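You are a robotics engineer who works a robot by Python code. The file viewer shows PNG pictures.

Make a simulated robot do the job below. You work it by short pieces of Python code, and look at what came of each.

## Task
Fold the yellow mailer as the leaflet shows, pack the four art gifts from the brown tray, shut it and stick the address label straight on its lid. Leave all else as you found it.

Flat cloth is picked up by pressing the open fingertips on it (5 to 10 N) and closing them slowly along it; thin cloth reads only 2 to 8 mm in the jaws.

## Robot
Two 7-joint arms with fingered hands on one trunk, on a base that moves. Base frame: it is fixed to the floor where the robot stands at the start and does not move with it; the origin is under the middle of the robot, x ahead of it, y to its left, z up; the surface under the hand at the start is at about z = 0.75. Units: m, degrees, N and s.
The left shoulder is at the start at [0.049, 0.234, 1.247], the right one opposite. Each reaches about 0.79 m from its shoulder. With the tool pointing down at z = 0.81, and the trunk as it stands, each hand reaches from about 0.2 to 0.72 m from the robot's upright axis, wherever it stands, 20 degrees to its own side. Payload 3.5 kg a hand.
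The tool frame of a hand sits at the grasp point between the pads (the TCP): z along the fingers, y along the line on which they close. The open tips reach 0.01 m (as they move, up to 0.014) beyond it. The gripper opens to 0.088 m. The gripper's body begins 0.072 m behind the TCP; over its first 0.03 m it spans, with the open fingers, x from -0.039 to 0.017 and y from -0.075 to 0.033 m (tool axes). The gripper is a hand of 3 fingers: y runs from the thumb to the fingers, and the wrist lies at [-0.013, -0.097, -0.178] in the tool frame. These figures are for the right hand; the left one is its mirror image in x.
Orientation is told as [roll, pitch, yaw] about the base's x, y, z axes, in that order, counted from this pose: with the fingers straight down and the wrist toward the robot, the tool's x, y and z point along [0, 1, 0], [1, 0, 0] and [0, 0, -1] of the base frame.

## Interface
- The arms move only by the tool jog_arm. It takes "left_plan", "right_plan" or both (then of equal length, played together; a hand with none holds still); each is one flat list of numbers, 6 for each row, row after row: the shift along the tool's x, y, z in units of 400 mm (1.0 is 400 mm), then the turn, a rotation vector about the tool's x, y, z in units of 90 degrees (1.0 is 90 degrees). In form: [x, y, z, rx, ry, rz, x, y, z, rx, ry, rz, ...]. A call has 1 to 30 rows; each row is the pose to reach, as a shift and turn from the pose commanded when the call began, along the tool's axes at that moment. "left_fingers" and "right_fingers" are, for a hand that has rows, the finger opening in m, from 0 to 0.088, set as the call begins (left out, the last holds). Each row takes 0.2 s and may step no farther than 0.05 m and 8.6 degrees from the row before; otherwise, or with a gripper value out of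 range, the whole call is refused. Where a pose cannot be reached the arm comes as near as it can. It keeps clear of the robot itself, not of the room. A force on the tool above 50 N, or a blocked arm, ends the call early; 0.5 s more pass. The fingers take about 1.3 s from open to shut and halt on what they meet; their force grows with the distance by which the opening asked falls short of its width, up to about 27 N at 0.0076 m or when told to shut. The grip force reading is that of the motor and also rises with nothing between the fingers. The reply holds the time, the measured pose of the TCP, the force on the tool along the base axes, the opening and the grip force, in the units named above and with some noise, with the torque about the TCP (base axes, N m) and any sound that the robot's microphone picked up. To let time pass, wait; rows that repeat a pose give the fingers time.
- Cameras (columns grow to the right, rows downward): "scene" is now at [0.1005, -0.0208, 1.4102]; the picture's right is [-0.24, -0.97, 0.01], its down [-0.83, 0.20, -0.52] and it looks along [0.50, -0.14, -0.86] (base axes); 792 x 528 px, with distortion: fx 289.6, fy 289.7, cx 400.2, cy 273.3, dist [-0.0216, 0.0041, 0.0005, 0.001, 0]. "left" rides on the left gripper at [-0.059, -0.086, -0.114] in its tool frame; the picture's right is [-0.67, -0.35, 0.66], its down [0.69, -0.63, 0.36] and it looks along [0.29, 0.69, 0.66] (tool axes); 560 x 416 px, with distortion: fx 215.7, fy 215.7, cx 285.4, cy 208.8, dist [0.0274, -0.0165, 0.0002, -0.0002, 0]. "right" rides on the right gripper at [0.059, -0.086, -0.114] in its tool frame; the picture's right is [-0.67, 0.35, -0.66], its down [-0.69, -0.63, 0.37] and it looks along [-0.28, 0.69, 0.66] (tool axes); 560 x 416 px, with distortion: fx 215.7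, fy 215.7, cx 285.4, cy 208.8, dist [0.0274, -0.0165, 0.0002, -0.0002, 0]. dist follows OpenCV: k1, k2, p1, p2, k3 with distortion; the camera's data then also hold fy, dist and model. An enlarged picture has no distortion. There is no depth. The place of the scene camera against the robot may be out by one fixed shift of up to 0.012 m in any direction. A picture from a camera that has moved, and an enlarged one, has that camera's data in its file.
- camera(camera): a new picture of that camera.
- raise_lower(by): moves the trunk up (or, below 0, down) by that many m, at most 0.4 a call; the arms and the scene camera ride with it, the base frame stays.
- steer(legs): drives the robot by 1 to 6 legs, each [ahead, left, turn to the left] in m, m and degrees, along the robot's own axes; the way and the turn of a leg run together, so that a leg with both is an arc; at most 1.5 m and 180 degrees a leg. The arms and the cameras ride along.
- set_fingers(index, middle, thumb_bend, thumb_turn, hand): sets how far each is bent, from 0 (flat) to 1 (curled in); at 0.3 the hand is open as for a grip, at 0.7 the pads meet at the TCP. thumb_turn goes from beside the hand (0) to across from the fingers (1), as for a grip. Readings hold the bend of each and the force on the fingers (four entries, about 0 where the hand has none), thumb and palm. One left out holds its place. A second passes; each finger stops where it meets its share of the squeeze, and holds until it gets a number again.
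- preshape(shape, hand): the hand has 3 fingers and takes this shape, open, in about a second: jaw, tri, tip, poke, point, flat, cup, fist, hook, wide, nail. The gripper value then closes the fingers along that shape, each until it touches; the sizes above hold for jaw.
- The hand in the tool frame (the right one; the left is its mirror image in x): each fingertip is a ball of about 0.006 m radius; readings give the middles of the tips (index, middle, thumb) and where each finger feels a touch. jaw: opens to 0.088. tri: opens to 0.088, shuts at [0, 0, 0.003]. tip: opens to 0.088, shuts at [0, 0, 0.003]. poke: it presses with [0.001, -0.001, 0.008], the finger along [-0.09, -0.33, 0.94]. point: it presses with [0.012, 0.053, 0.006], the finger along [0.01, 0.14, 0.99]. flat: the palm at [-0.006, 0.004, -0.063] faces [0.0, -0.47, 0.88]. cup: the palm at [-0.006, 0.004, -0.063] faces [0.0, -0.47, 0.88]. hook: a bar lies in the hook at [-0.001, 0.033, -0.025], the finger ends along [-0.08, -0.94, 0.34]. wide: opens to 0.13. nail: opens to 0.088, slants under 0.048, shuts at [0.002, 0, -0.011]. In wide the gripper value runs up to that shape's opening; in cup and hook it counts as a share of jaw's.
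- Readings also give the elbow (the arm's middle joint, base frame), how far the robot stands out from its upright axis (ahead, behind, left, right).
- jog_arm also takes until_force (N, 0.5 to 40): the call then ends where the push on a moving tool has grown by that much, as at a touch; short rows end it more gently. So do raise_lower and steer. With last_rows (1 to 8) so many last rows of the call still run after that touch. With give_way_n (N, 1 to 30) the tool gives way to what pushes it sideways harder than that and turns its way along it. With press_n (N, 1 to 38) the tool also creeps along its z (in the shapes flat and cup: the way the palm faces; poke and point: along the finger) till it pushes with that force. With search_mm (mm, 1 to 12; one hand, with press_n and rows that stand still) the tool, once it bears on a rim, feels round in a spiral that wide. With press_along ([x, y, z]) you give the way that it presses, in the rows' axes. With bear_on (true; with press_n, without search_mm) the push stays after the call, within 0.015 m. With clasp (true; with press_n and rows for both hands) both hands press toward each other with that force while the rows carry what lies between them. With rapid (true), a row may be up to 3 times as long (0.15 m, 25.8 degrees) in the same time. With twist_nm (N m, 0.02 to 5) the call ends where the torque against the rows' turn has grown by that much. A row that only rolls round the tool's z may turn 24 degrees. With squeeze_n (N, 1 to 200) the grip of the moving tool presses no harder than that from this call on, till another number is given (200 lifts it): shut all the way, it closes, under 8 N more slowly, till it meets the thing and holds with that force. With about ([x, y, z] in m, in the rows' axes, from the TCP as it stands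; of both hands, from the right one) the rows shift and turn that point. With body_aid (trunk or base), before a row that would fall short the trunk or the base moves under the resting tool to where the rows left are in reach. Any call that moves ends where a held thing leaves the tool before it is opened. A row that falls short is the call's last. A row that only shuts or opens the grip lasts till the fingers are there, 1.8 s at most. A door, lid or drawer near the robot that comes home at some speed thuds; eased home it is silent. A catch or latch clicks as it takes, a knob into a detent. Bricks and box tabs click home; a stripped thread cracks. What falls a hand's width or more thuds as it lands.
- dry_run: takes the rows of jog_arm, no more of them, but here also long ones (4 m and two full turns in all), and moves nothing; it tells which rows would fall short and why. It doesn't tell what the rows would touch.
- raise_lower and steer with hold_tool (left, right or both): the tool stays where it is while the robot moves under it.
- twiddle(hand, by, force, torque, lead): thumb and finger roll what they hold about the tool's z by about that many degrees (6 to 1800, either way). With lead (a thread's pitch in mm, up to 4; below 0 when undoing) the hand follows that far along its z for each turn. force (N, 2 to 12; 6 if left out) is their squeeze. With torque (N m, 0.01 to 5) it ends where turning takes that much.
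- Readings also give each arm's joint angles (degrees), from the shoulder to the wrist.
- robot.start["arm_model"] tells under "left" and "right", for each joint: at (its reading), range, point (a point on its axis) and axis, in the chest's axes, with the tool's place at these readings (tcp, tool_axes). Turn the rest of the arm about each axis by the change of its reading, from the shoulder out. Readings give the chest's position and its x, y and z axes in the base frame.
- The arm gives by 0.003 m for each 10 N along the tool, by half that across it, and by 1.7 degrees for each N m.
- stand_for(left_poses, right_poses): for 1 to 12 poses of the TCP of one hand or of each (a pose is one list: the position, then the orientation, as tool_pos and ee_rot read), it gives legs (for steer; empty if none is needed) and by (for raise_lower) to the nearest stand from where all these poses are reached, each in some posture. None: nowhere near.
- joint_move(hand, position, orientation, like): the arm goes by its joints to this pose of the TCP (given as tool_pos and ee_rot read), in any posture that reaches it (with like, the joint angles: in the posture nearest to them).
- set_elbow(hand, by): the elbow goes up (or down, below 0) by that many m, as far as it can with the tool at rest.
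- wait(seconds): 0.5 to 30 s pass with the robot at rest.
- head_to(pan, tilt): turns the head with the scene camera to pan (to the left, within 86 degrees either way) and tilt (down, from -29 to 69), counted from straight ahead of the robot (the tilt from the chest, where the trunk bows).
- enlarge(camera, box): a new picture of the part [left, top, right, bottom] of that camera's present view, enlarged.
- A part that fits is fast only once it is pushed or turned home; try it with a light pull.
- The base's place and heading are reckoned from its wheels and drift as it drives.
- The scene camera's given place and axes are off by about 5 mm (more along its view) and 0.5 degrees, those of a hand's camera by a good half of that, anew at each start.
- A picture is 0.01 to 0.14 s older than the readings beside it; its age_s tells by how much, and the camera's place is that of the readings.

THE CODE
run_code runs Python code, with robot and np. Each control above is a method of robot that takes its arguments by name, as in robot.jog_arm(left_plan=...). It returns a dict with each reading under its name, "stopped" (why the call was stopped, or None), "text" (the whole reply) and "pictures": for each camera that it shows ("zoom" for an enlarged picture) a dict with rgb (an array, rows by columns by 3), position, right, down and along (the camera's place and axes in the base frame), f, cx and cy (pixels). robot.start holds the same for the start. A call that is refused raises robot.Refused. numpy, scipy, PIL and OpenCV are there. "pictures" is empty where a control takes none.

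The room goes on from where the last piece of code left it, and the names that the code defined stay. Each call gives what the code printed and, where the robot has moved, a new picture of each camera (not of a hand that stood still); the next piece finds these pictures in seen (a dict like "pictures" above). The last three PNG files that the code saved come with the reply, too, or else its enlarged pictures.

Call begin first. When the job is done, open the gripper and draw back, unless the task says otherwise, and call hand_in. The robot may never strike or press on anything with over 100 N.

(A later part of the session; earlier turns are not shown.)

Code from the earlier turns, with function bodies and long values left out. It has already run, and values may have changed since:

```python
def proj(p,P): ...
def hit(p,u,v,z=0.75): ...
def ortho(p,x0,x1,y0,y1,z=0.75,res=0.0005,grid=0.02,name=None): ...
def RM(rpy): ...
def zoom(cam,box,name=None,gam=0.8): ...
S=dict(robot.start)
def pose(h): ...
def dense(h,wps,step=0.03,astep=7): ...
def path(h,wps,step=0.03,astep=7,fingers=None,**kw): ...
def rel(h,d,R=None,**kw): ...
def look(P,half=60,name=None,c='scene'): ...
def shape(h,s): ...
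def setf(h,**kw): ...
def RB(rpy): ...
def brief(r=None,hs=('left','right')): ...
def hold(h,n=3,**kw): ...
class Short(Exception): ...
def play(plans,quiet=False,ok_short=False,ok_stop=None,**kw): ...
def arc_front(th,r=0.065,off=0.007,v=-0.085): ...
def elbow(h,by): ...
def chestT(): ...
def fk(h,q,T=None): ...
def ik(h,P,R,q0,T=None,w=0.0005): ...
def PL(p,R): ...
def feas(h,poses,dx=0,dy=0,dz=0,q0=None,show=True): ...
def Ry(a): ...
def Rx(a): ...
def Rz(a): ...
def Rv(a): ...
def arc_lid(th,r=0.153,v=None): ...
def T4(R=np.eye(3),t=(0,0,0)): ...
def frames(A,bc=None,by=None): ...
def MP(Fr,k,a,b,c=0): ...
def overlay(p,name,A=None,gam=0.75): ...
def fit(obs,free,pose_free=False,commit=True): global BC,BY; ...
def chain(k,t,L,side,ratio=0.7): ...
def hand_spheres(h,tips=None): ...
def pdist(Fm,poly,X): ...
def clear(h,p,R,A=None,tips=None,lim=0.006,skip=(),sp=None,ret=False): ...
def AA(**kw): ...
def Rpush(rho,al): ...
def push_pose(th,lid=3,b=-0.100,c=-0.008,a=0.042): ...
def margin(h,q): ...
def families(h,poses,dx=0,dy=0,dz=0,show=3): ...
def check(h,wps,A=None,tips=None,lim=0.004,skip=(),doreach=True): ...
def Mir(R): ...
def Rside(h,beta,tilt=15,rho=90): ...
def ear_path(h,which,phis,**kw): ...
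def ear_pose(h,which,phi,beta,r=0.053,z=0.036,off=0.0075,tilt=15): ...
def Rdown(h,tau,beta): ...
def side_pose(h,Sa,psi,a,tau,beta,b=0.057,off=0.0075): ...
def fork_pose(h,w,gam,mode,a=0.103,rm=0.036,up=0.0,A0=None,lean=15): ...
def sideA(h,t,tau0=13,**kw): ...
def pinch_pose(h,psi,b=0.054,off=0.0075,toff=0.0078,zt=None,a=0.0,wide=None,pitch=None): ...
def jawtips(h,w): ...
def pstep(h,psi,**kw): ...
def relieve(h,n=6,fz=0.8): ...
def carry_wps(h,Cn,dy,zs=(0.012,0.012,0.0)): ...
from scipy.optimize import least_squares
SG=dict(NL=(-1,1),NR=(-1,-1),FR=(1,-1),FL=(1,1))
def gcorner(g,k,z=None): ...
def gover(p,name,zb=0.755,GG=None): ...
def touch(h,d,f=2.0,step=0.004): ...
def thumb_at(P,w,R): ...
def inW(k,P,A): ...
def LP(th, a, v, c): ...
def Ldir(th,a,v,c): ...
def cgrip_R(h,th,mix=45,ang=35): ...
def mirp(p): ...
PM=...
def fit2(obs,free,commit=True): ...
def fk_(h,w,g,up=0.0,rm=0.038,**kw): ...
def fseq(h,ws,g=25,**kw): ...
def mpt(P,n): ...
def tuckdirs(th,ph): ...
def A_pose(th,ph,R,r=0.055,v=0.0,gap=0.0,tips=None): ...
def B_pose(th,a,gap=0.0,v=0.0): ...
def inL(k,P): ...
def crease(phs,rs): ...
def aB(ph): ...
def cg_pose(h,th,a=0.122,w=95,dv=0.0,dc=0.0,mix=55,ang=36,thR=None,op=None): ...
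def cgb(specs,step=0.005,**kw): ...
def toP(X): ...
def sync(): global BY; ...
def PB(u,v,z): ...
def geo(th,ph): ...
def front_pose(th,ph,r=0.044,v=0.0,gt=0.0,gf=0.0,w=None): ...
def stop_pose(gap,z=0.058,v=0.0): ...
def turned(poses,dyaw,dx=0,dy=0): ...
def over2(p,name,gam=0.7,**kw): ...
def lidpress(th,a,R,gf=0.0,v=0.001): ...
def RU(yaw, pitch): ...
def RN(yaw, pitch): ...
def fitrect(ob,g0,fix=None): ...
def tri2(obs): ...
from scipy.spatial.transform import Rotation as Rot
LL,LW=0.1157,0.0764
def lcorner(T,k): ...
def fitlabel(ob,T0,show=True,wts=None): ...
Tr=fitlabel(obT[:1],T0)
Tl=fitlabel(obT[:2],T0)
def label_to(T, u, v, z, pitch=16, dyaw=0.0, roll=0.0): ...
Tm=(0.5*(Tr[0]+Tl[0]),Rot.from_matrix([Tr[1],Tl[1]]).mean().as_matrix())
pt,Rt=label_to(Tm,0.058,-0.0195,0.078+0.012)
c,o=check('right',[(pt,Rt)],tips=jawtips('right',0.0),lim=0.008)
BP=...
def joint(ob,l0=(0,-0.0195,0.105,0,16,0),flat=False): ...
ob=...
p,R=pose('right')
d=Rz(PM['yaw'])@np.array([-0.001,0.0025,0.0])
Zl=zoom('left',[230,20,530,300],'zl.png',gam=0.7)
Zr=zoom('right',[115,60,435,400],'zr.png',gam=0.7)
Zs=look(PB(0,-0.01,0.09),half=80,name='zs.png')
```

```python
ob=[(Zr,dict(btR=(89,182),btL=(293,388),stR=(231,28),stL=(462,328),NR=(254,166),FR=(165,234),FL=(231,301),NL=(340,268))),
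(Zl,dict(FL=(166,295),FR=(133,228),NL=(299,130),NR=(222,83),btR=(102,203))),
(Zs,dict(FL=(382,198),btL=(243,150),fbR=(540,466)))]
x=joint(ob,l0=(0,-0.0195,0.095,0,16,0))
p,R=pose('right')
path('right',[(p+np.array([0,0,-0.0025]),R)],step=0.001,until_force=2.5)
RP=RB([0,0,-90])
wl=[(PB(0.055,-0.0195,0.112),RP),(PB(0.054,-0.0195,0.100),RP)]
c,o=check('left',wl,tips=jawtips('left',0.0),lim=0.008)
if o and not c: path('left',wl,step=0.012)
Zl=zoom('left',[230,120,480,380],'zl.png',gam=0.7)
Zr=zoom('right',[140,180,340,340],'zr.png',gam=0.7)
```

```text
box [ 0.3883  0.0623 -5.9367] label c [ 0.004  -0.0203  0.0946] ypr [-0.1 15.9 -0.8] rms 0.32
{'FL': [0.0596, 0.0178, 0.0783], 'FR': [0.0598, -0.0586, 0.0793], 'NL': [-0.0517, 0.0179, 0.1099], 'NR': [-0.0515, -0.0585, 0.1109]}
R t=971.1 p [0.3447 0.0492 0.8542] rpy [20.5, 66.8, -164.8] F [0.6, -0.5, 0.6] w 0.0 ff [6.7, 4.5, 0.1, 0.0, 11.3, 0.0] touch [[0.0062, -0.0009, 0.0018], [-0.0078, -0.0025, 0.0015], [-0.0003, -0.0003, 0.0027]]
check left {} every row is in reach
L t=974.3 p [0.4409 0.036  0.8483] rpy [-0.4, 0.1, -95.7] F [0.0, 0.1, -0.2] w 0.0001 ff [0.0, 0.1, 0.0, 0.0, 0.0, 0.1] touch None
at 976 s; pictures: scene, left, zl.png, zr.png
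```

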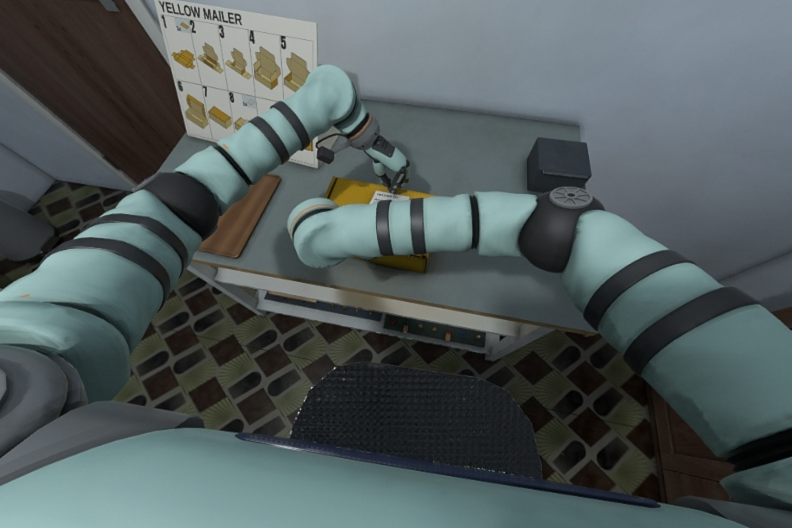

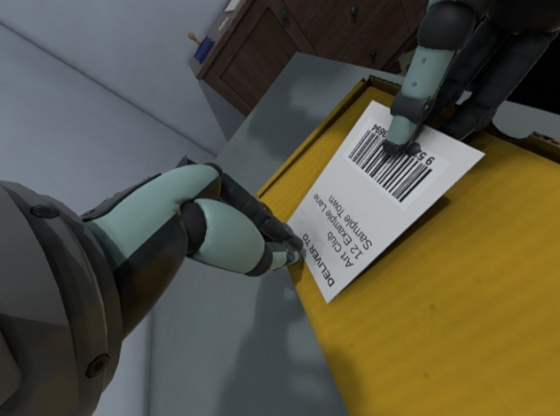

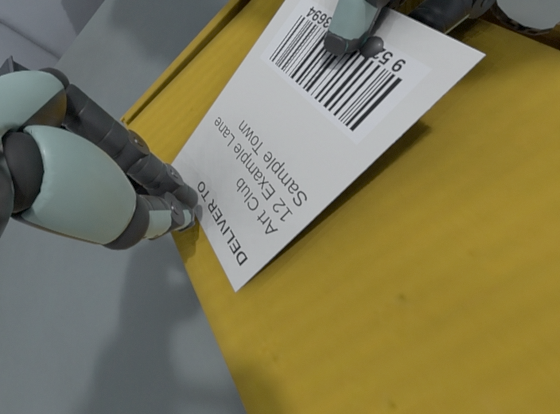

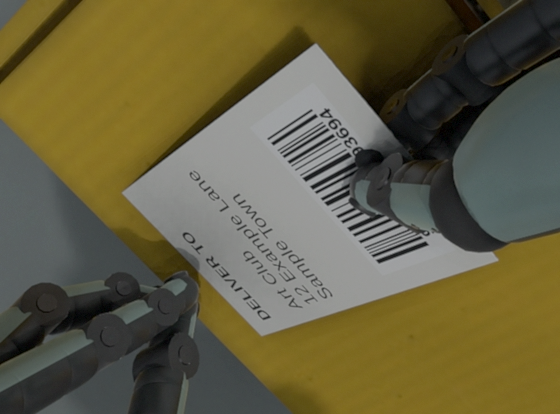

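```python
FLp=hit(Zl,236,292,0.8275); FRp=hit(Zl,171,164,0.8275)
print(toP(FLp),toP(FRp))
p,R=pose('left'); print([toP(p+R@np.array(t)) for t in S['left_fingertips']])
uE=0.5*(toP(FLp)[0]+toP(FRp)[0]); vE=0.5*(toP(FLp)[1]+toP(FRp)[1])
path('left',[(PB(uE-0.0065,vE+0.002,0.098),RP)],step=0.002)
p1=touch('left',[0,0,-0.014],f=1.5,step=0.0015)
p,R=pose('left'); print([toP(p+R@np.array(t)) for t in S['left_fingertips']],S.pop('heard',None))
brief()
Zl=zoom('left',[230,120,480,380],'zl.png',gam=0.7)
Zr=zoom('right',[140,180,340,340],'zr.png',gam=0.7)
```

```text
[0.0638 0.0178 0.0775] [ 0.0633 -0.0601  0.0775]
[array([ 0.0512, -0.0172,  0.0961]), array([ 0.0634, -0.0195,  0.0964]), array([ 0.0581, -0.0143,  0.0963])]
L t=978.8 p [0.4437 0.0355 0.8482] rpy [0.1, 0.1, -96.2] F [0.1, -0.5, 0.1] w 0.0001 ff [0.0, 0.1, 0.0, 0.0, 0.0, 0.1] touch None
STOPPED: stopped in row 9 (left hand): the force on the tool changed by as much as was asked; the commanded pose now lies on the row's line, as far along as the tool got
L t=981.5 p [0.4441 0.0362 0.8395] rpy [0.1, 0.1, -96.2] F [-0.2, 1.0, 0.0] w 0.0001 ff [0.1, 0.0, 0.0, 0.0, 0.0, 0.0] touch None
stopped in row 9 (left hand): the force on the tool changed by as much as was asked; the commanded pose now lies on the row's line, as far along as the tool got
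[array([ 0.0544, -0.0167,  0.0873]), array([ 0.0666, -0.019 ,  0.0877]), array([ 0.0613, -0.0138,  0.0875])] None
L t=981.5 p [0.4441 0.0362 0.8395] rpy [0.1, 0.1, -96.2] F [-0.2, 1.0, 0.0] w 0.0001 ff [0.1, 0.0, 0.0, 0.0, 0.0, 0.0] touch 
R t=981.5 p [0.3453 0.0493 0.8533] rpy [20.3, 66.7, -164.8] F [0.1, -0.2, 0.3] w 0.0 ff [6.7, 4.4, 0.0, 0.0, 11.2, 0.0] touch
at 983 s; pictures: scene, left, zl.png, zr.png
```

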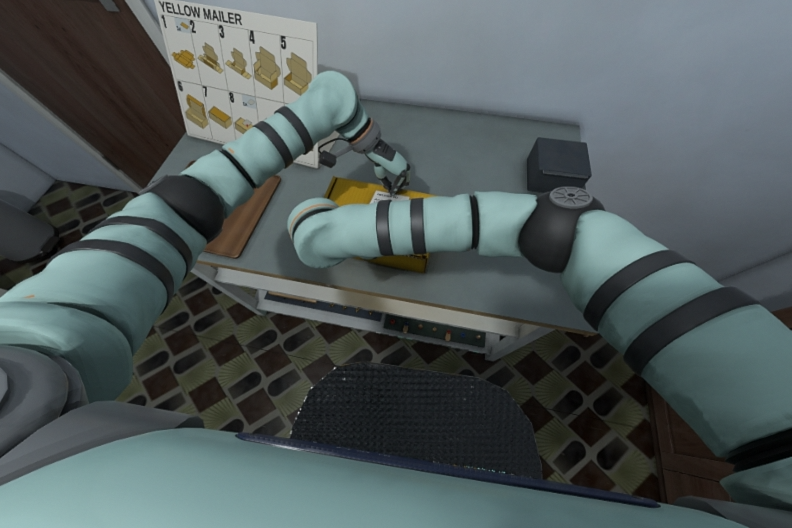

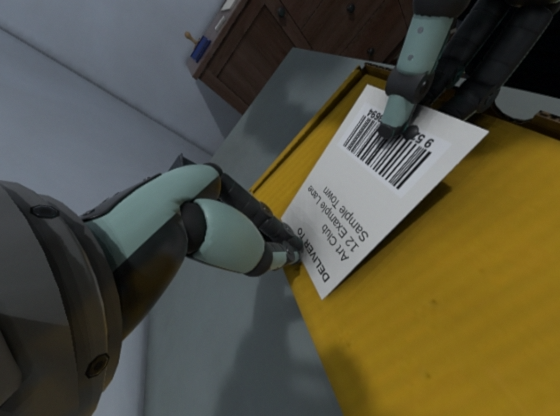

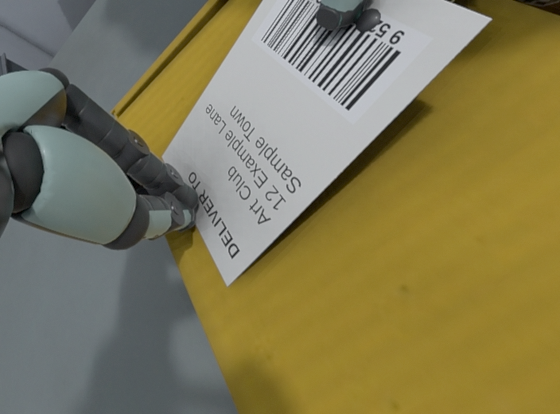

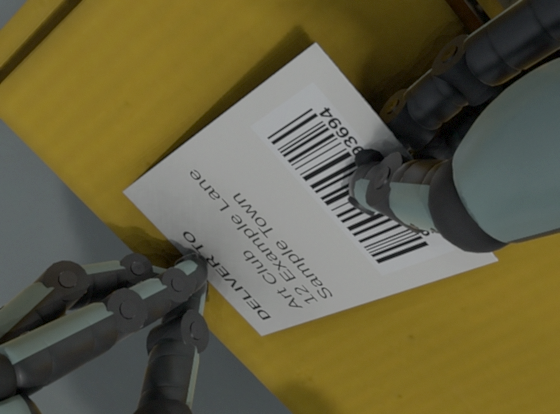

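```python
hold('left',6,press_n=2.5,bear_on=True)
print(S['right_bend'],S.pop('heard',None))
Zr=zoom('right',[140,180,340,340],'zr0.png',gam=0.7)
tb=S['right_bend']
```

```text
L t=986.7 p [0.444  0.0364 0.8393] rpy [0.1, 0.1, -96.2] F [0.1, 0.6, 2.6] w 0.0001 ff [0.0, 0.0, 0.0, 0.0, 0.1, 0.0] touch None
[0.71, 0.71, 0.7, 1.0] None
at 988 s; pictures: scene, zr0.png
```

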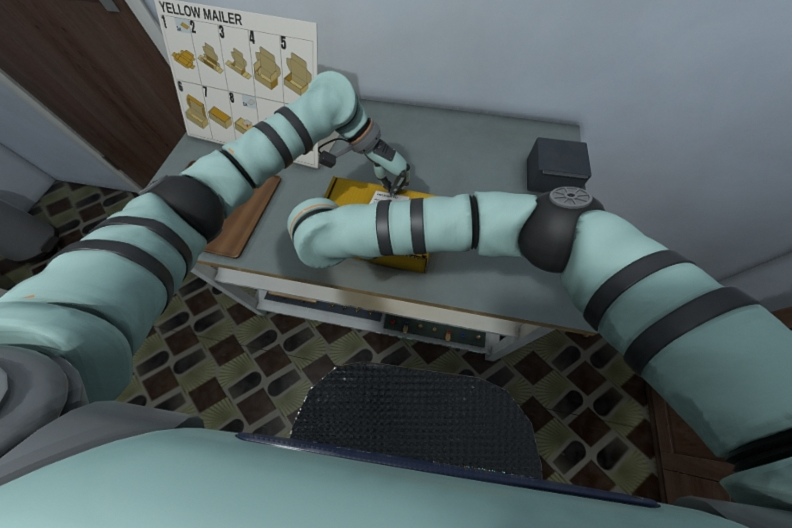

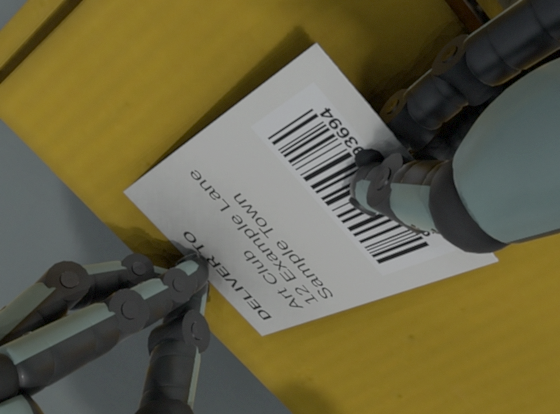

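```python
setf('right',index=0.70,middle=0.70,thumb_bend=0.58)
print(S['right_bend'],S['right_fingertips'],S.pop('heard',None),S['stopped'])
brief()
Zl=zoom('left',[260,40,520,320],'zl.png',gam=0.7)
Zr=zoom('right',[140,180,340,340],'zr.png',gam=0.7)
```

```text
right [0.71, 0.7, 0.6, 1.0] [[0.0052, 0.0036, 0.0031], [-0.0087, 0.0039, 0.004], [-0.0032, -0.0187, 0.0014]]
[0.71, 0.7, 0.6, 1.0] [[0.0052, 0.0036, 0.0031], [-0.0087, 0.0039, 0.004], [-0.0032, -0.0187, 0.0014]] None None
L t=990.7 p [0.444  0.0366 0.8394] rpy [0.1, 0.1, -96.2] F [0.7, 0.0, 2.3] w 0.0001 ff [0.1, 0.1, 0.1, 0.0, 0.0, 0.1] touch 
R t=990.7 p [0.3452 0.0492 0.8533] rpy [20.3, 66.6, -164.8] F [-0.2, -0.1, 0.1] w 0.0096 ff [0.1, 0.1, 0.1, 0.1, 0.0, 0.0] touch
at 993 s; pictures: scene, right, zl.png, zr.png
```

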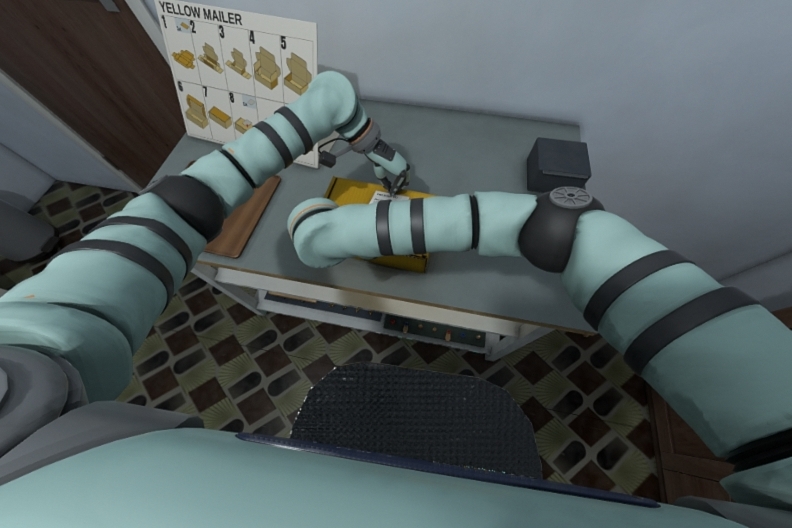

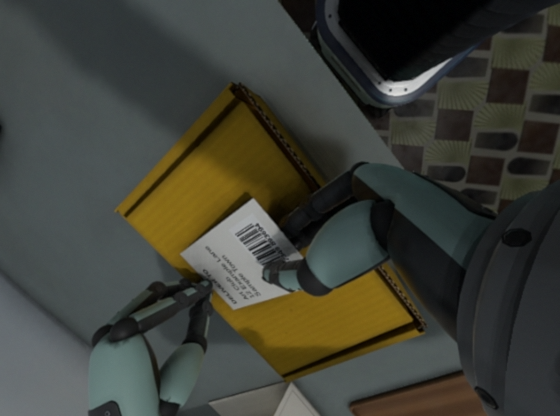

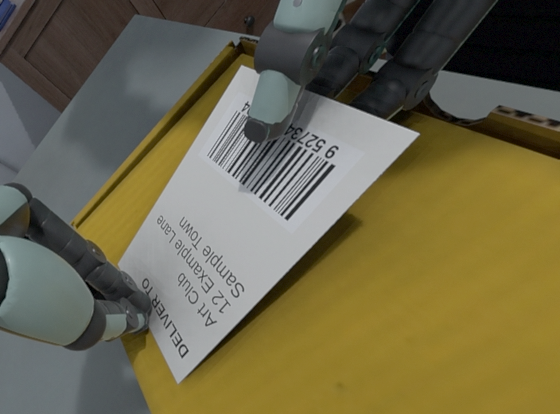

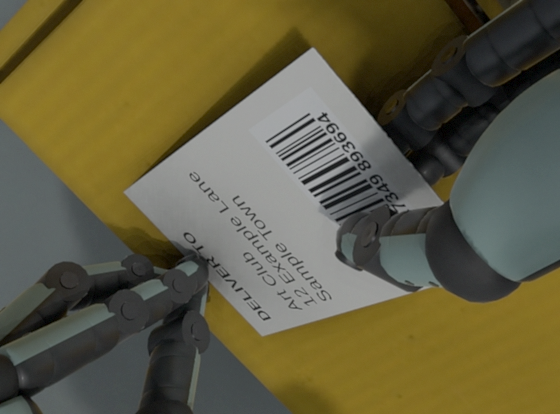

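```python
p,R=pose('right')
eu=PB(1,0,0)-PB(0,0,0)
path('right',[(p-0.012*eu,R),(p-0.036*eu,R)],step=0.002)
print(S['stopped'],S.pop('heard',None))
brief()
Zl=zoom('left',[240,40,540,340],'zl.png',gam=0.7)
Zr=zoom('right',[100,90,400,400],'zr.png',gam=0.7)
```

```text
R t=998.7 p [0.308  0.0541 0.8536] rpy [20.3, 66.6, -164.8] F [-0.2, -0.2, 0.0] w 0.0122 ff [0.1, 0.0, 0.0, 0.1, 0.1, 0.0] touch None
None None
L t=998.7 p [0.4428 0.0354 0.8381] rpy [0.1, 0.1, -96.2] F [-0.5, 0.2, 2.8] w 0.0001 ff [0.0, 0.0, 0.1, 0.0, 0.1, 0.1] touch 
R t=998.7 p [0.308  0.0541 0.8536] rpy [20.3, 66.6, -164.8] F [-0.2, -0.2, 0.0] w 0.0122 ff [0.1, 0.0, 0.0, 0.1, 0.1, 0.0] touch
at 999 s; pictures: scene, right, zl.png, zr.png
```

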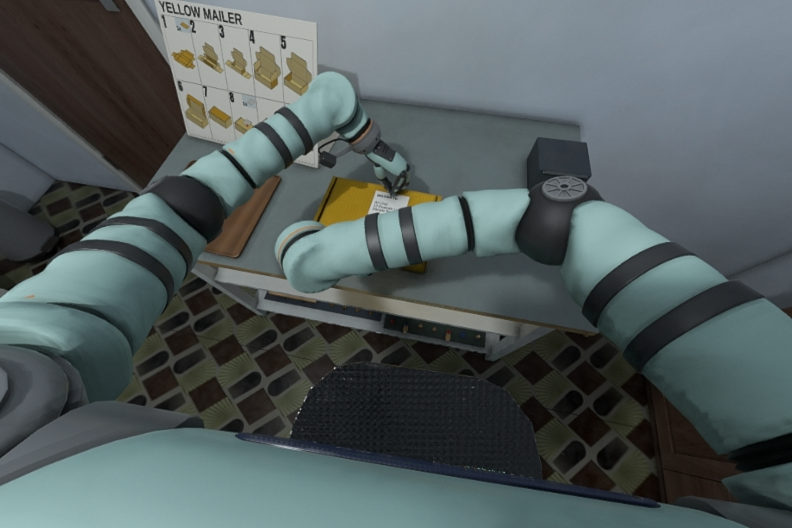

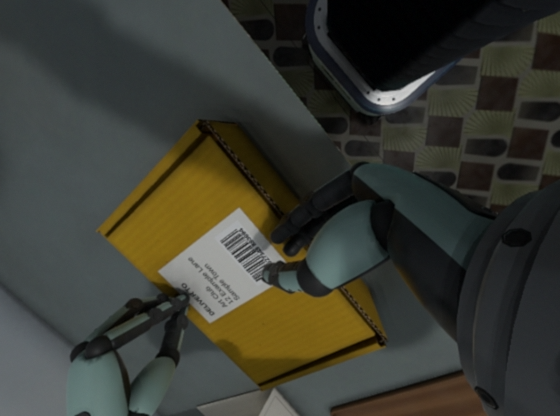

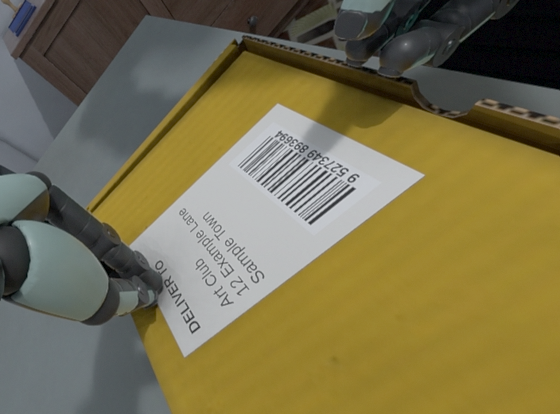

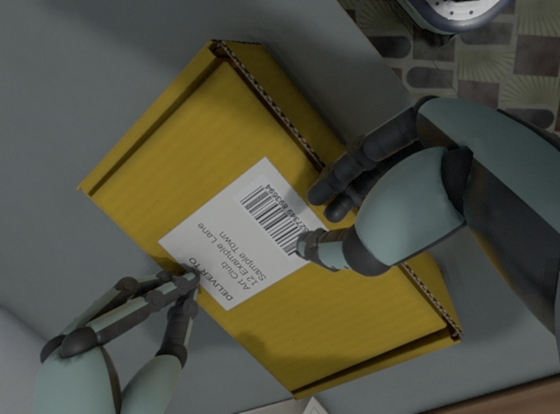

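```python
p,R=pose('right')
wr=[(p+np.array([0,0,0.04]),R),(np.array([0.38,-0.14,0.91]),RU(-5,15)),(np.array([0.42,-0.30,0.93]),RU(-3,15))]
c,o=check('right',wr,tips=jawtips('right',0.01),lim=0.0)
if o: path('right',wr)
Zs=look(PB(0,0,0.07),half=72,name='zs.png')
ortho(Zs,0.28,0.50,-0.10,0.22,z=0.8265,res=0.0004,grid=0.02,name='o.png')
```

```text
check right {} every row is in reach
R t=1003.3 p [ 0.4196 -0.3023  0.93  ] rpy [0.5, 75.1, 177.4] F [0.6, -0.6, 0.0] w 0.0122 ff [0.1, 0.0, 0.1, 0.1, 0.0, 0.0] touch None
at 1003 s; pictures: scene, right, zs.png, o.png
```

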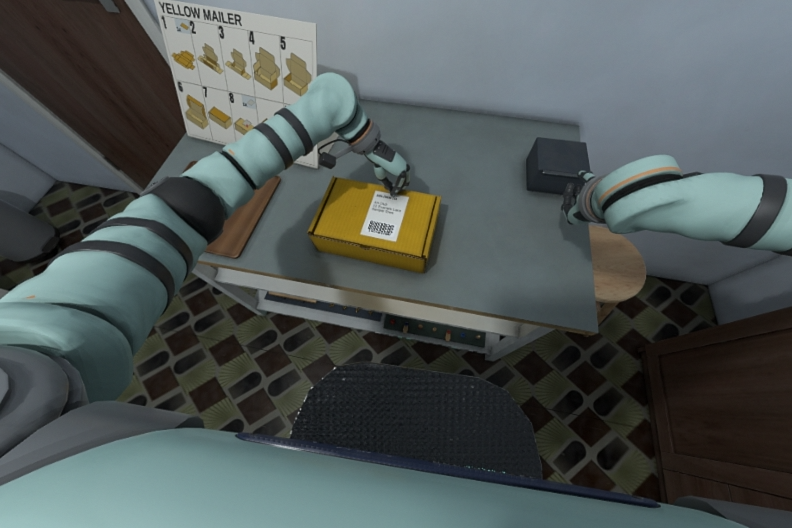

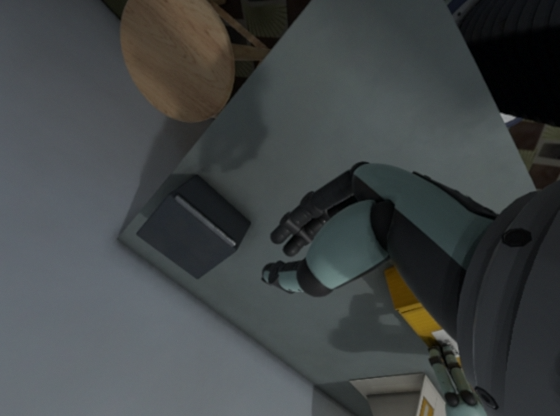

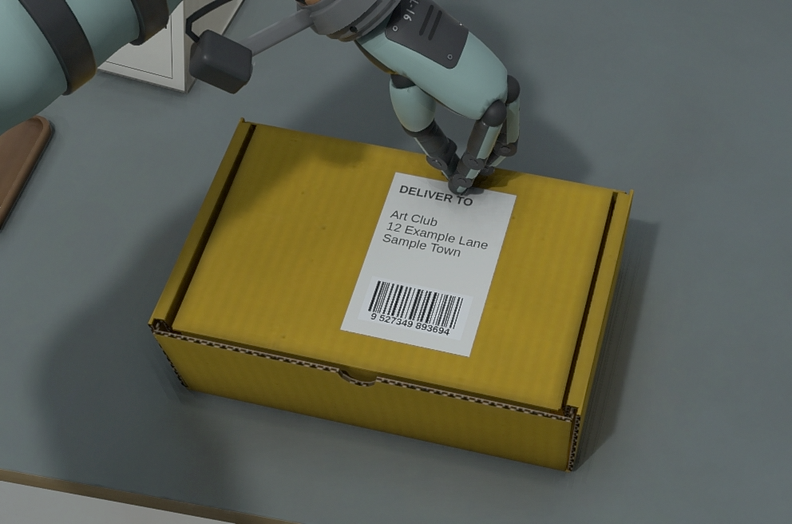

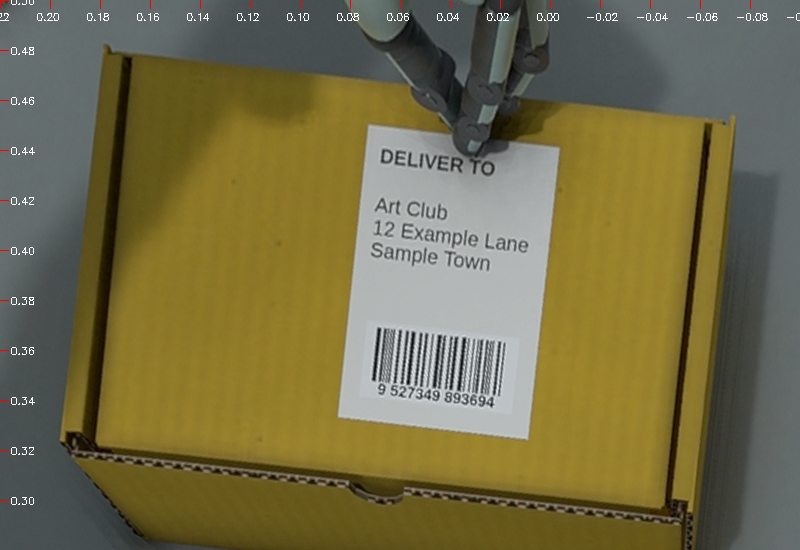

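```python
hold('left',6,press_n=6); print(S.pop('heard',None))
def pressat(u,v,n=7,rows=7):
    p,R=pose('left')
    path('left',[(np.array([p[0],p[1],0.848]),RP)],step=0.004,quiet=True)
    path('left',[(PB(u,v,0.098),RP),(PB(u,v,0.092),RP)],step=0.012,quiet=True)
    try: play({'left':dense('left',[(PB(u,v,0.080),RP)],step=0.002)},until_force=2.5,quiet=True)
    except Short as e: print('short',e)
    hold('left',rows,press_n=n)
    print('  at',toP(pose('left')[0]),S.pop('heard',None))
pressat(0.002,-0.0195)
Zs=look(PB(0,0,0.07),half=72,name='zs.png')
```

```text
L t=1004.6 p [0.4422 0.0346 0.8375] rpy [0.3, -0.3, -96.2] F [-0.4, -0.5, 6.0] w 0.0001 ff [0.0, 0.0, 0.2, 0.1, 0.1, 0.0] touch None
None
STOPPED: stopped in row 5 (left hand): the force on the tool changed by as much as was asked; the commanded pose now lies on the row's line, as far along as the tool got
L t=1009.5 p [0.3864 0.0402 0.8376] rpy [0.1, 0.2, -95.7] F [0.1, 0.3, 0.2] w 0.0001 ff [0.1, 0.0, 0.0, 0.0, 0.0, 0.1] touch None
L t=1011.2 p [0.387  0.0401 0.8347] rpy [0.2, 0.2, -95.7] F [-1.8, 0.4, 6.0] w 0.0001 ff [0.0, 0.0, 0.1, 0.0, 0.0, 0.0] touch None
  at [ 0.0009 -0.0204  0.0847] None
at 1011 s; pictures: scene, left, zs.png
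```

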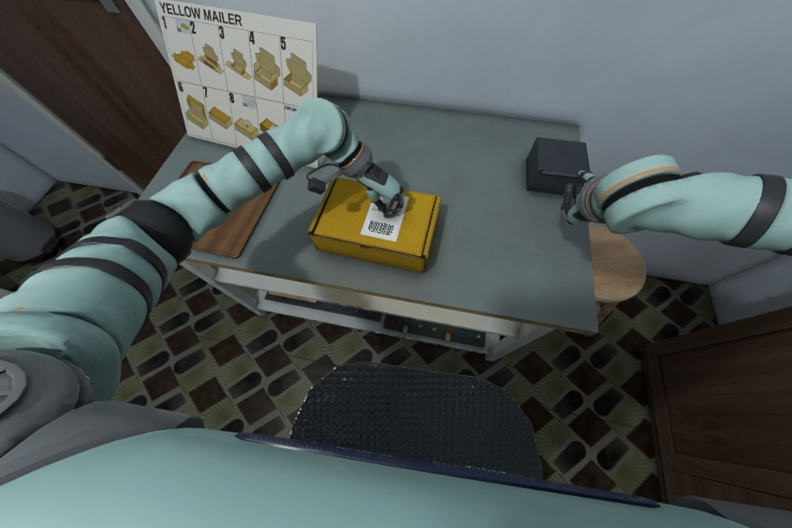

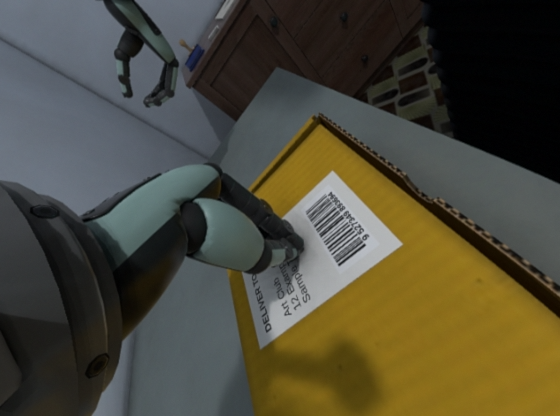

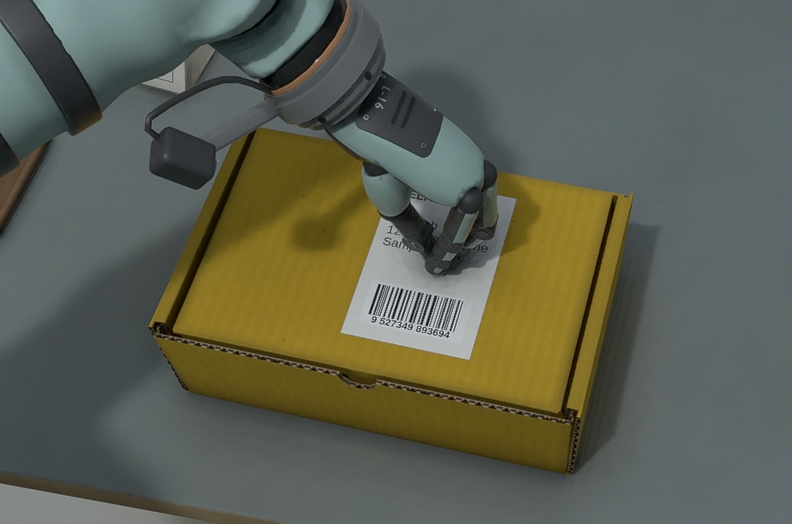

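```python
hold('left',8,press_n=9); print(S.pop('heard',None))
for du,dv in ((0.040,0.025),(0.040,-0.026),(0.0,-0.026),(-0.043,-0.026),(-0.043,0.0),(-0.043,0.025),(0.0,0.025)):
    pressat(0.0+du,-0.0205+dv,n=7.5,rows=8)
p,R=pose('left')
path('left',[(np.array([p[0],p[1],0.86]),RP)],step=0.004)
Zl=zoom('left',[200,90,540,400],'zl.png',gam=0.7)
Zs=look(PB(0,0,0.07),half=72,name='zs.png')
```

```text
L t=1013.0 p [0.387  0.04   0.8345] rpy [0.0, 0.1, -95.7] F [0.4, 1.3, 8.5] w 0.0001 ff [0.1, 0.0, 0.0, 0.0, 0.0, 0.1] touch None
None
STOPPED: stopped in row 4 (left hand): the force on the tool changed by as much as was asked; the commanded pose now lies on the row's line, as far along as the tool got
L t=1016.8 p [0.4289 0.0603 0.8381] rpy [0.0, 0.1, -96.2] F [0.4, -0.4, 1.4] w 0.0001 ff [0.0, 0.0, 0.1, 0.0, 0.0, 0.0] touch None
L t=1018.5 p [0.4292 0.0595 0.8355] rpy [0.3, 0.1, -96.3] F [-0.8, -2.8, 7.4] w 0.0001 ff [0.0, 0.0, 0.0, 0.0, 0.0, 0.1] touch None
  at [0.0409 0.0033 0.0855] None
STOPPED: stopped in row 4 (left hand): the force on the tool changed by as much as was asked; the commanded pose now lies on the row's line, as far along as the tool got
L t=1022.5 p [0.4222 0.0102 0.8383] rpy [0.1, 0.0, -95.8] F [0.6, 0.3, 1.2] w 0.0001 ff [0.0, 0.0, 0.0, 0.0, 0.0, 0.0] touch None
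L t=1024.2 p [0.4225 0.0079 0.8371] rpy [0.1, -0.2, -96.1] F [-0.4, -0.4, 7.1] w 0.0001 ff [0.0, 0.0, 0.0, 0.0, 0.0, 0.0] touch None
  at [ 0.0396 -0.0488  0.0871] None
STOPPED: stopped in row 6 (left hand): the force on the tool changed by as much as was asked; the commanded pose now lies on the row's line, as far along as the tool got
L t=1028.2 p [0.3816 0.0137 0.8371] rpy [0.0, -0.1, -96.0] F [-0.3, -0.2, 1.8] w 0.0001 ff [0.1, 0.1, 0.0, 0.0, 0.0, 0.0] touch None
L t=1029.9 p [0.3815 0.0137 0.8358] rpy [0.1, 0.0, -96.0] F [0.4, -0.5, 7.3] w 0.0001 ff [0.0, 0.0, 0.0, 0.0, 0.0, 0.0] touch None
  at [-0.0018 -0.0472  0.0858] None
STOPPED: stopped in row 6 (left hand): the force on the tool changed by as much as was asked; the commanded pose now lies on the row's line, as far along as the tool got
L t=1034.0 p [0.341  0.0189 0.8359] rpy [-0.1, 0.0, -95.5] F [0.8, 0.3, 1.8] w 0.0001 ff [0.0, 0.0, 0.0, 0.1, 0.1, 0.0] touch None
L t=1035.8 p [0.3403 0.0167 0.8346] rpy [0.1, 0.0, -95.5] F [-1.0, -0.6, 7.5] w 0.0001 ff [0.1, 0.0, 0.0, 0.1, 0.0, 0.1] touch None
  at [-0.0431 -0.0485  0.0846] None
STOPPED: stopped in row 6 (left hand): the force on the tool changed by as much as was asked; the commanded pose now lies on the row's line, as far along as the tool got
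L t=1039.9 p [0.3444 0.0445 0.8345] rpy [-0.1, -0.3, -96.0] F [0.7, 0.1, 1.2] w 0.0001 ff [0.1, 0.0, 0.0, 0.0, 0.1, 0.0] touch None
L t=1041.7 p [0.3445 0.0439 0.8339] rpy [0.1, -0.4, -95.9] F [0.6, -0.9, 6.8] w 0.0001 ff [0.0, 0.0, 0.0, 0.0, 0.1, 0.0] touch None
  at [-0.0417 -0.021   0.0839] None
STOPPED: stopped in row 5 (left hand): the force on the tool changed by as much as was asked; the commanded pose now lies on the row's line, as far along as the tool got
L t=1045.7 p [0.3447 0.0691 0.8352] rpy [0.0, 0.1, -96.0] F [0.3, -0.4, 0.6] w 0.0001 ff [0.0, 0.0, 0.0, 0.1, 0.0, 0.1] touch None
L t=1047.7 p [0.3448 0.0695 0.8344] rpy [0.0, 0.0, -95.9] F [0.0, -1.4, 7.9] w 0.0001 ff [0.0, 0.0, 0.0, 0.0, 0.0, 0.0] touch None
  at [-0.0441  0.0045  0.0844] None
STOPPED: stopped in row 6 (left hand): the force on the tool changed by as much as was asked; the commanded pose now lies on the row's line, as far along as the tool got
L t=1051.8 p [0.3896 0.064  0.8359] rpy [-0.1, 0.0, -96.0] F [0.3, 0.3, 2.8] w 0.0001 ff [0.0, 0.0, 0.0, 0.0, 0.0, 0.0] touch None
L t=1053.5 p [0.3893 0.0642 0.8358] rpy [0.0, 0.1, -96.0] F [-3.3, -1.1, 8.0] w 0.0001 ff [0.0, 0.0, 0.1, 0.1, 0.0, 0.1] touch None
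  at [0.0007 0.0038 0.0858] None
L t=1055.4 p [0.3884 0.0644 0.8579] rpy [-0.1, -0.4, -96.0] F [-0.5, -0.1, 0.0] w 0.0001 ff [0.1, 0.0, 0.1, 0.0, 0.0, 0.0] touch None
at 1055 s; pictures: scene, left, zl.png, zs.png
```

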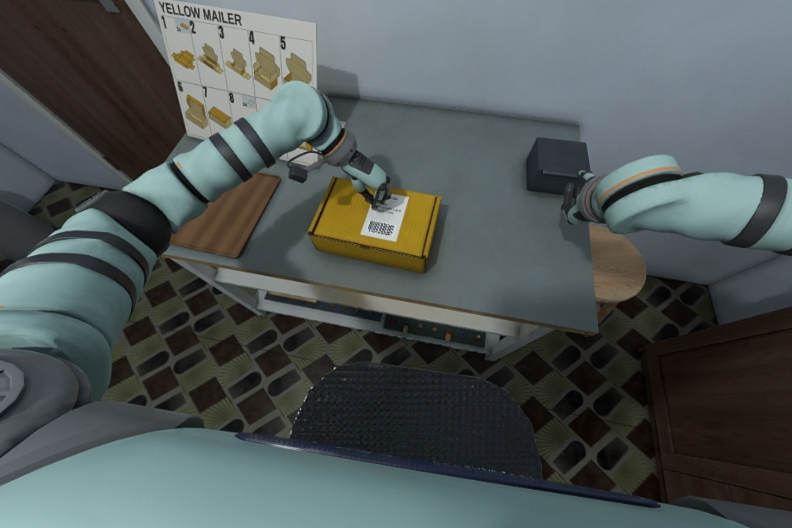

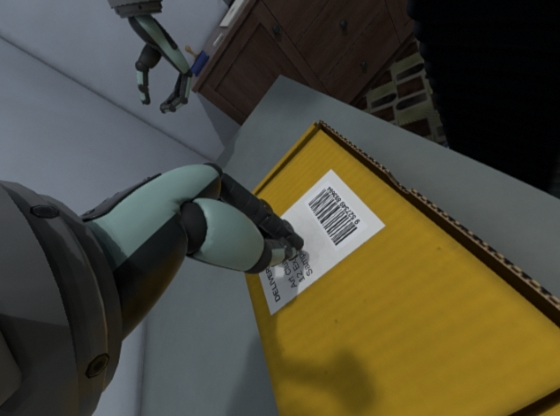

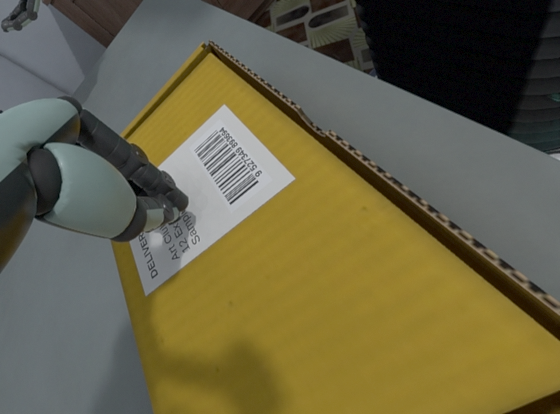

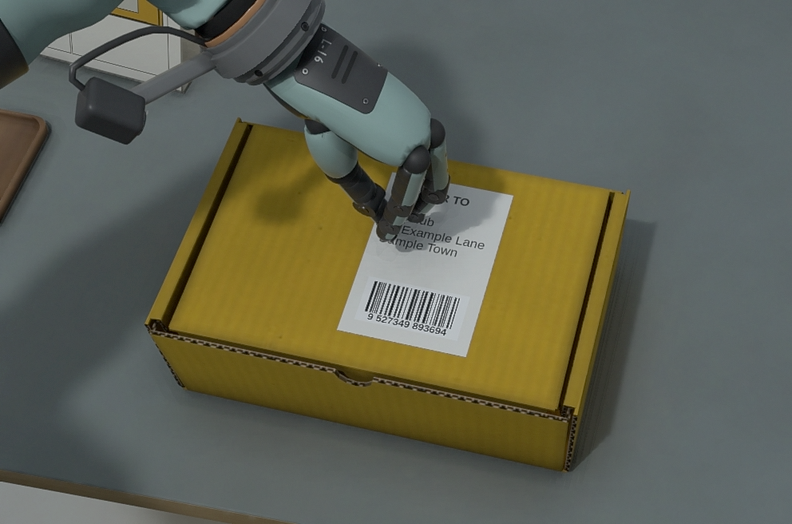

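```python
path('left',[(PB(0.0,0.03,0.15),RP)])
shape('left','point')
print(S['left_fingertips'])
ti=np.array(S['left_fingertips'][0])
RT=Rz(PM['yaw'])@Rx(-28)@RM([0,0,-90])
print(RT[:,2])
def tp(u,v,z): return (PB(u,v,z)-RT@ti,RT)
wl=[tp(0.0,-0.0205,0.125),tp(0.0,-0.0205,0.092)]
c,o=check('left',wl+[tp(0.0,-0.0205,0.083)],tips=S['left_fingertips'],lim=0.008)
if o:
    path('left',wl,step=0.012)
    p1=touch('left',[0,0,-0.013],f=3.0,step=0.0015)
    Z0=look(PB(0,0,0.07),half=72,name='z0.png')
```

```text
L t=1056.3 p [0.3918 0.091  0.8997] rpy [0.4, 0.4, -95.9] F [-0.4, 0.2, -0.1] w 0.0001 ff [0.1, 0.0, 0.0, 0.0, 0.1, 0.0] touch None
point [0.26, 0.96, 1.0, 0.64] [[-0.0121, 0.0561, -0.0006], [0.0079, -0.0073, -0.0429], [-0.0165, 0.0274, -0.0228]] 0.0001
[[-0.0121, 0.0561, -0.0006], [0.0079, -0.0073, -0.0429], [-0.0165, 0.0274, -0.0228]]
[-0.0487 -0.4669 -0.8829]
check left {'Lid:thumb2': (-2, 0.9), 'Lid:thumb3': (-2, 0.9), 'Lid:index3': (6, 0.9), 'Lid:indextip': (0, 0.9), 'Lid:middle2': (0, 0.9), 'Lid:middle3': (0, 0.9), 'Lid:middletip': (7, 0.9), 'Lid:thumb1': (8, 0.9), 'Lid:thumbtip': (6, 0.9)} every row is in reach
L t=1059.9 p [0.4028 0.0858 0.813 ] rpy [-0.1, -28.2, -95.6] F [0.2, -0.2, 0.7] w 0.0807 ff [0.0, 0.0, 0.1, 0.1, 0.0, 0.1] touch None
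STOPPED: stopped in row 6 (left hand): the force on the tool changed by as much as was asked; the commanded pose now lies on the row's line, as far along as the tool got
L t=1061.7 p [0.4038 0.0863 0.8091] rpy [-0.1, -28.1, -95.6] F [0.8, -0.8, -0.2] w 0.0807 ff [0.1, 0.0, 0.0, 0.1, 0.7, 0.0] touch [None, None, [-0.0146, 0.0035, -0.0175]]
stopped in row 6 (left hand): the force on the tool changed by as much as was asked; the commanded pose now lies on the row's line, as far along as the tool got
at 1062 s; pictures: scene, left, z0.png
```

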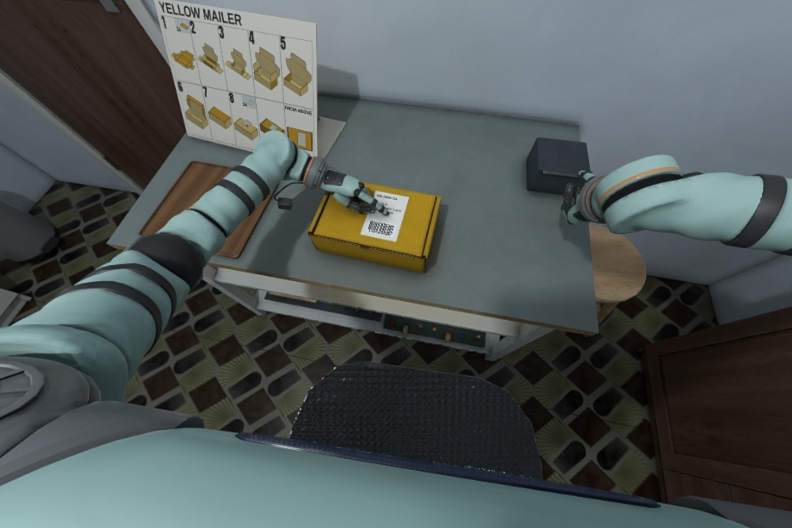

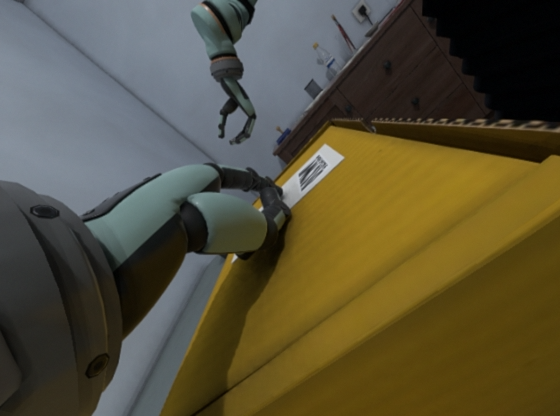

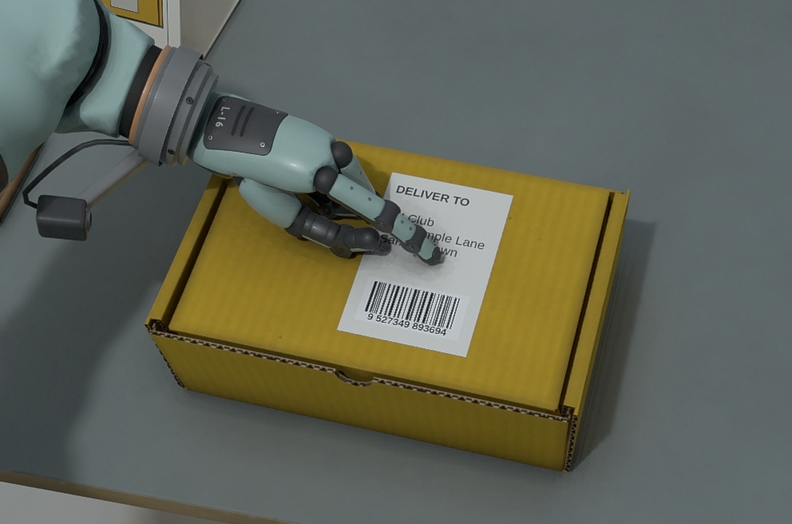

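```python
rel('left',[0,0,0.008],step=0.003)
RT=Rz(PM['yaw'])@Rx(-19)@RM([0,0,-90])
path('left',[tp(0.0,-0.0205,0.092)],step=0.005,astep=3)
p1=touch('left',[0,0,-0.013],f=3.0,step=0.0015)
hold('left',5,press_n=3.5,press_along=list(pose('left')[1].T@np.array([0,0,-1.])))
Z0=look(PB(0,0,0.07),half=72,name='z0.png')
p,R=pose('left'); ev=PB(0,1,0)-PB(0,0,0)
play({'left':dense('left',[(p+0.007*ev,R)],step=0.001)},press_n=3.5,press_along=list(R.T@np.array([0,0,-1.])))
print(pose('left')[0]-p)
Z1=look(PB(0,0,0.07),half=72,name='z1.png')
```

```text
L t=1062.6 p [0.4034 0.0871 0.816 ] rpy [-0.2, -27.9, -95.6] F [-0.4, 0.5, 0.0] w 0.0807 ff [0.0, 0.1, 0.0, 0.0, 0.0, 0.0] touch None
L t=1063.7 p [0.4038 0.0903 0.823 ] rpy [0.2, -19.2, -96.1] F [-0.8, -0.3, 0.7] w 0.0807 ff [0.1, 0.0, 0.0, 0.0, 0.0, 0.1] touch None
L t=1065.7 p [0.4051 0.0919 0.8127] rpy [0.0, -19.5, -95.9] F [0.1, 1.1, 2.3] w 0.0 ff [2.7, 0.0, 0.0, 0.0, 0.0, 0.0] touch [[-0.0123, 0.0516, 0.0029], None, None]
None
L t=1067.2 p [0.405  0.0917 0.8126] rpy [-0.1, -19.6, -96.0] F [-0.3, 0.9, 3.4] w 0.0805 ff [3.6, 0.0, 0.1, 0.0, 0.1, 0.0] touch [[-0.0109, 0.0522, 0.003], None, None]
L t=1069.1 p [0.4047 0.0981 0.8121] rpy [0.0, -19.5, -96.0] F [-0.6, -1.5, 3.0] w 0.0 ff [3.5, 0.1, 0.1, 0.0, 0.1, 0.0] touch [[-0.0116, 0.052, 0.0033], None, None]
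[-0.0003  0.0064 -0.0005]
at 1069 s; pictures: scene, left, z0.png, z1.png
```

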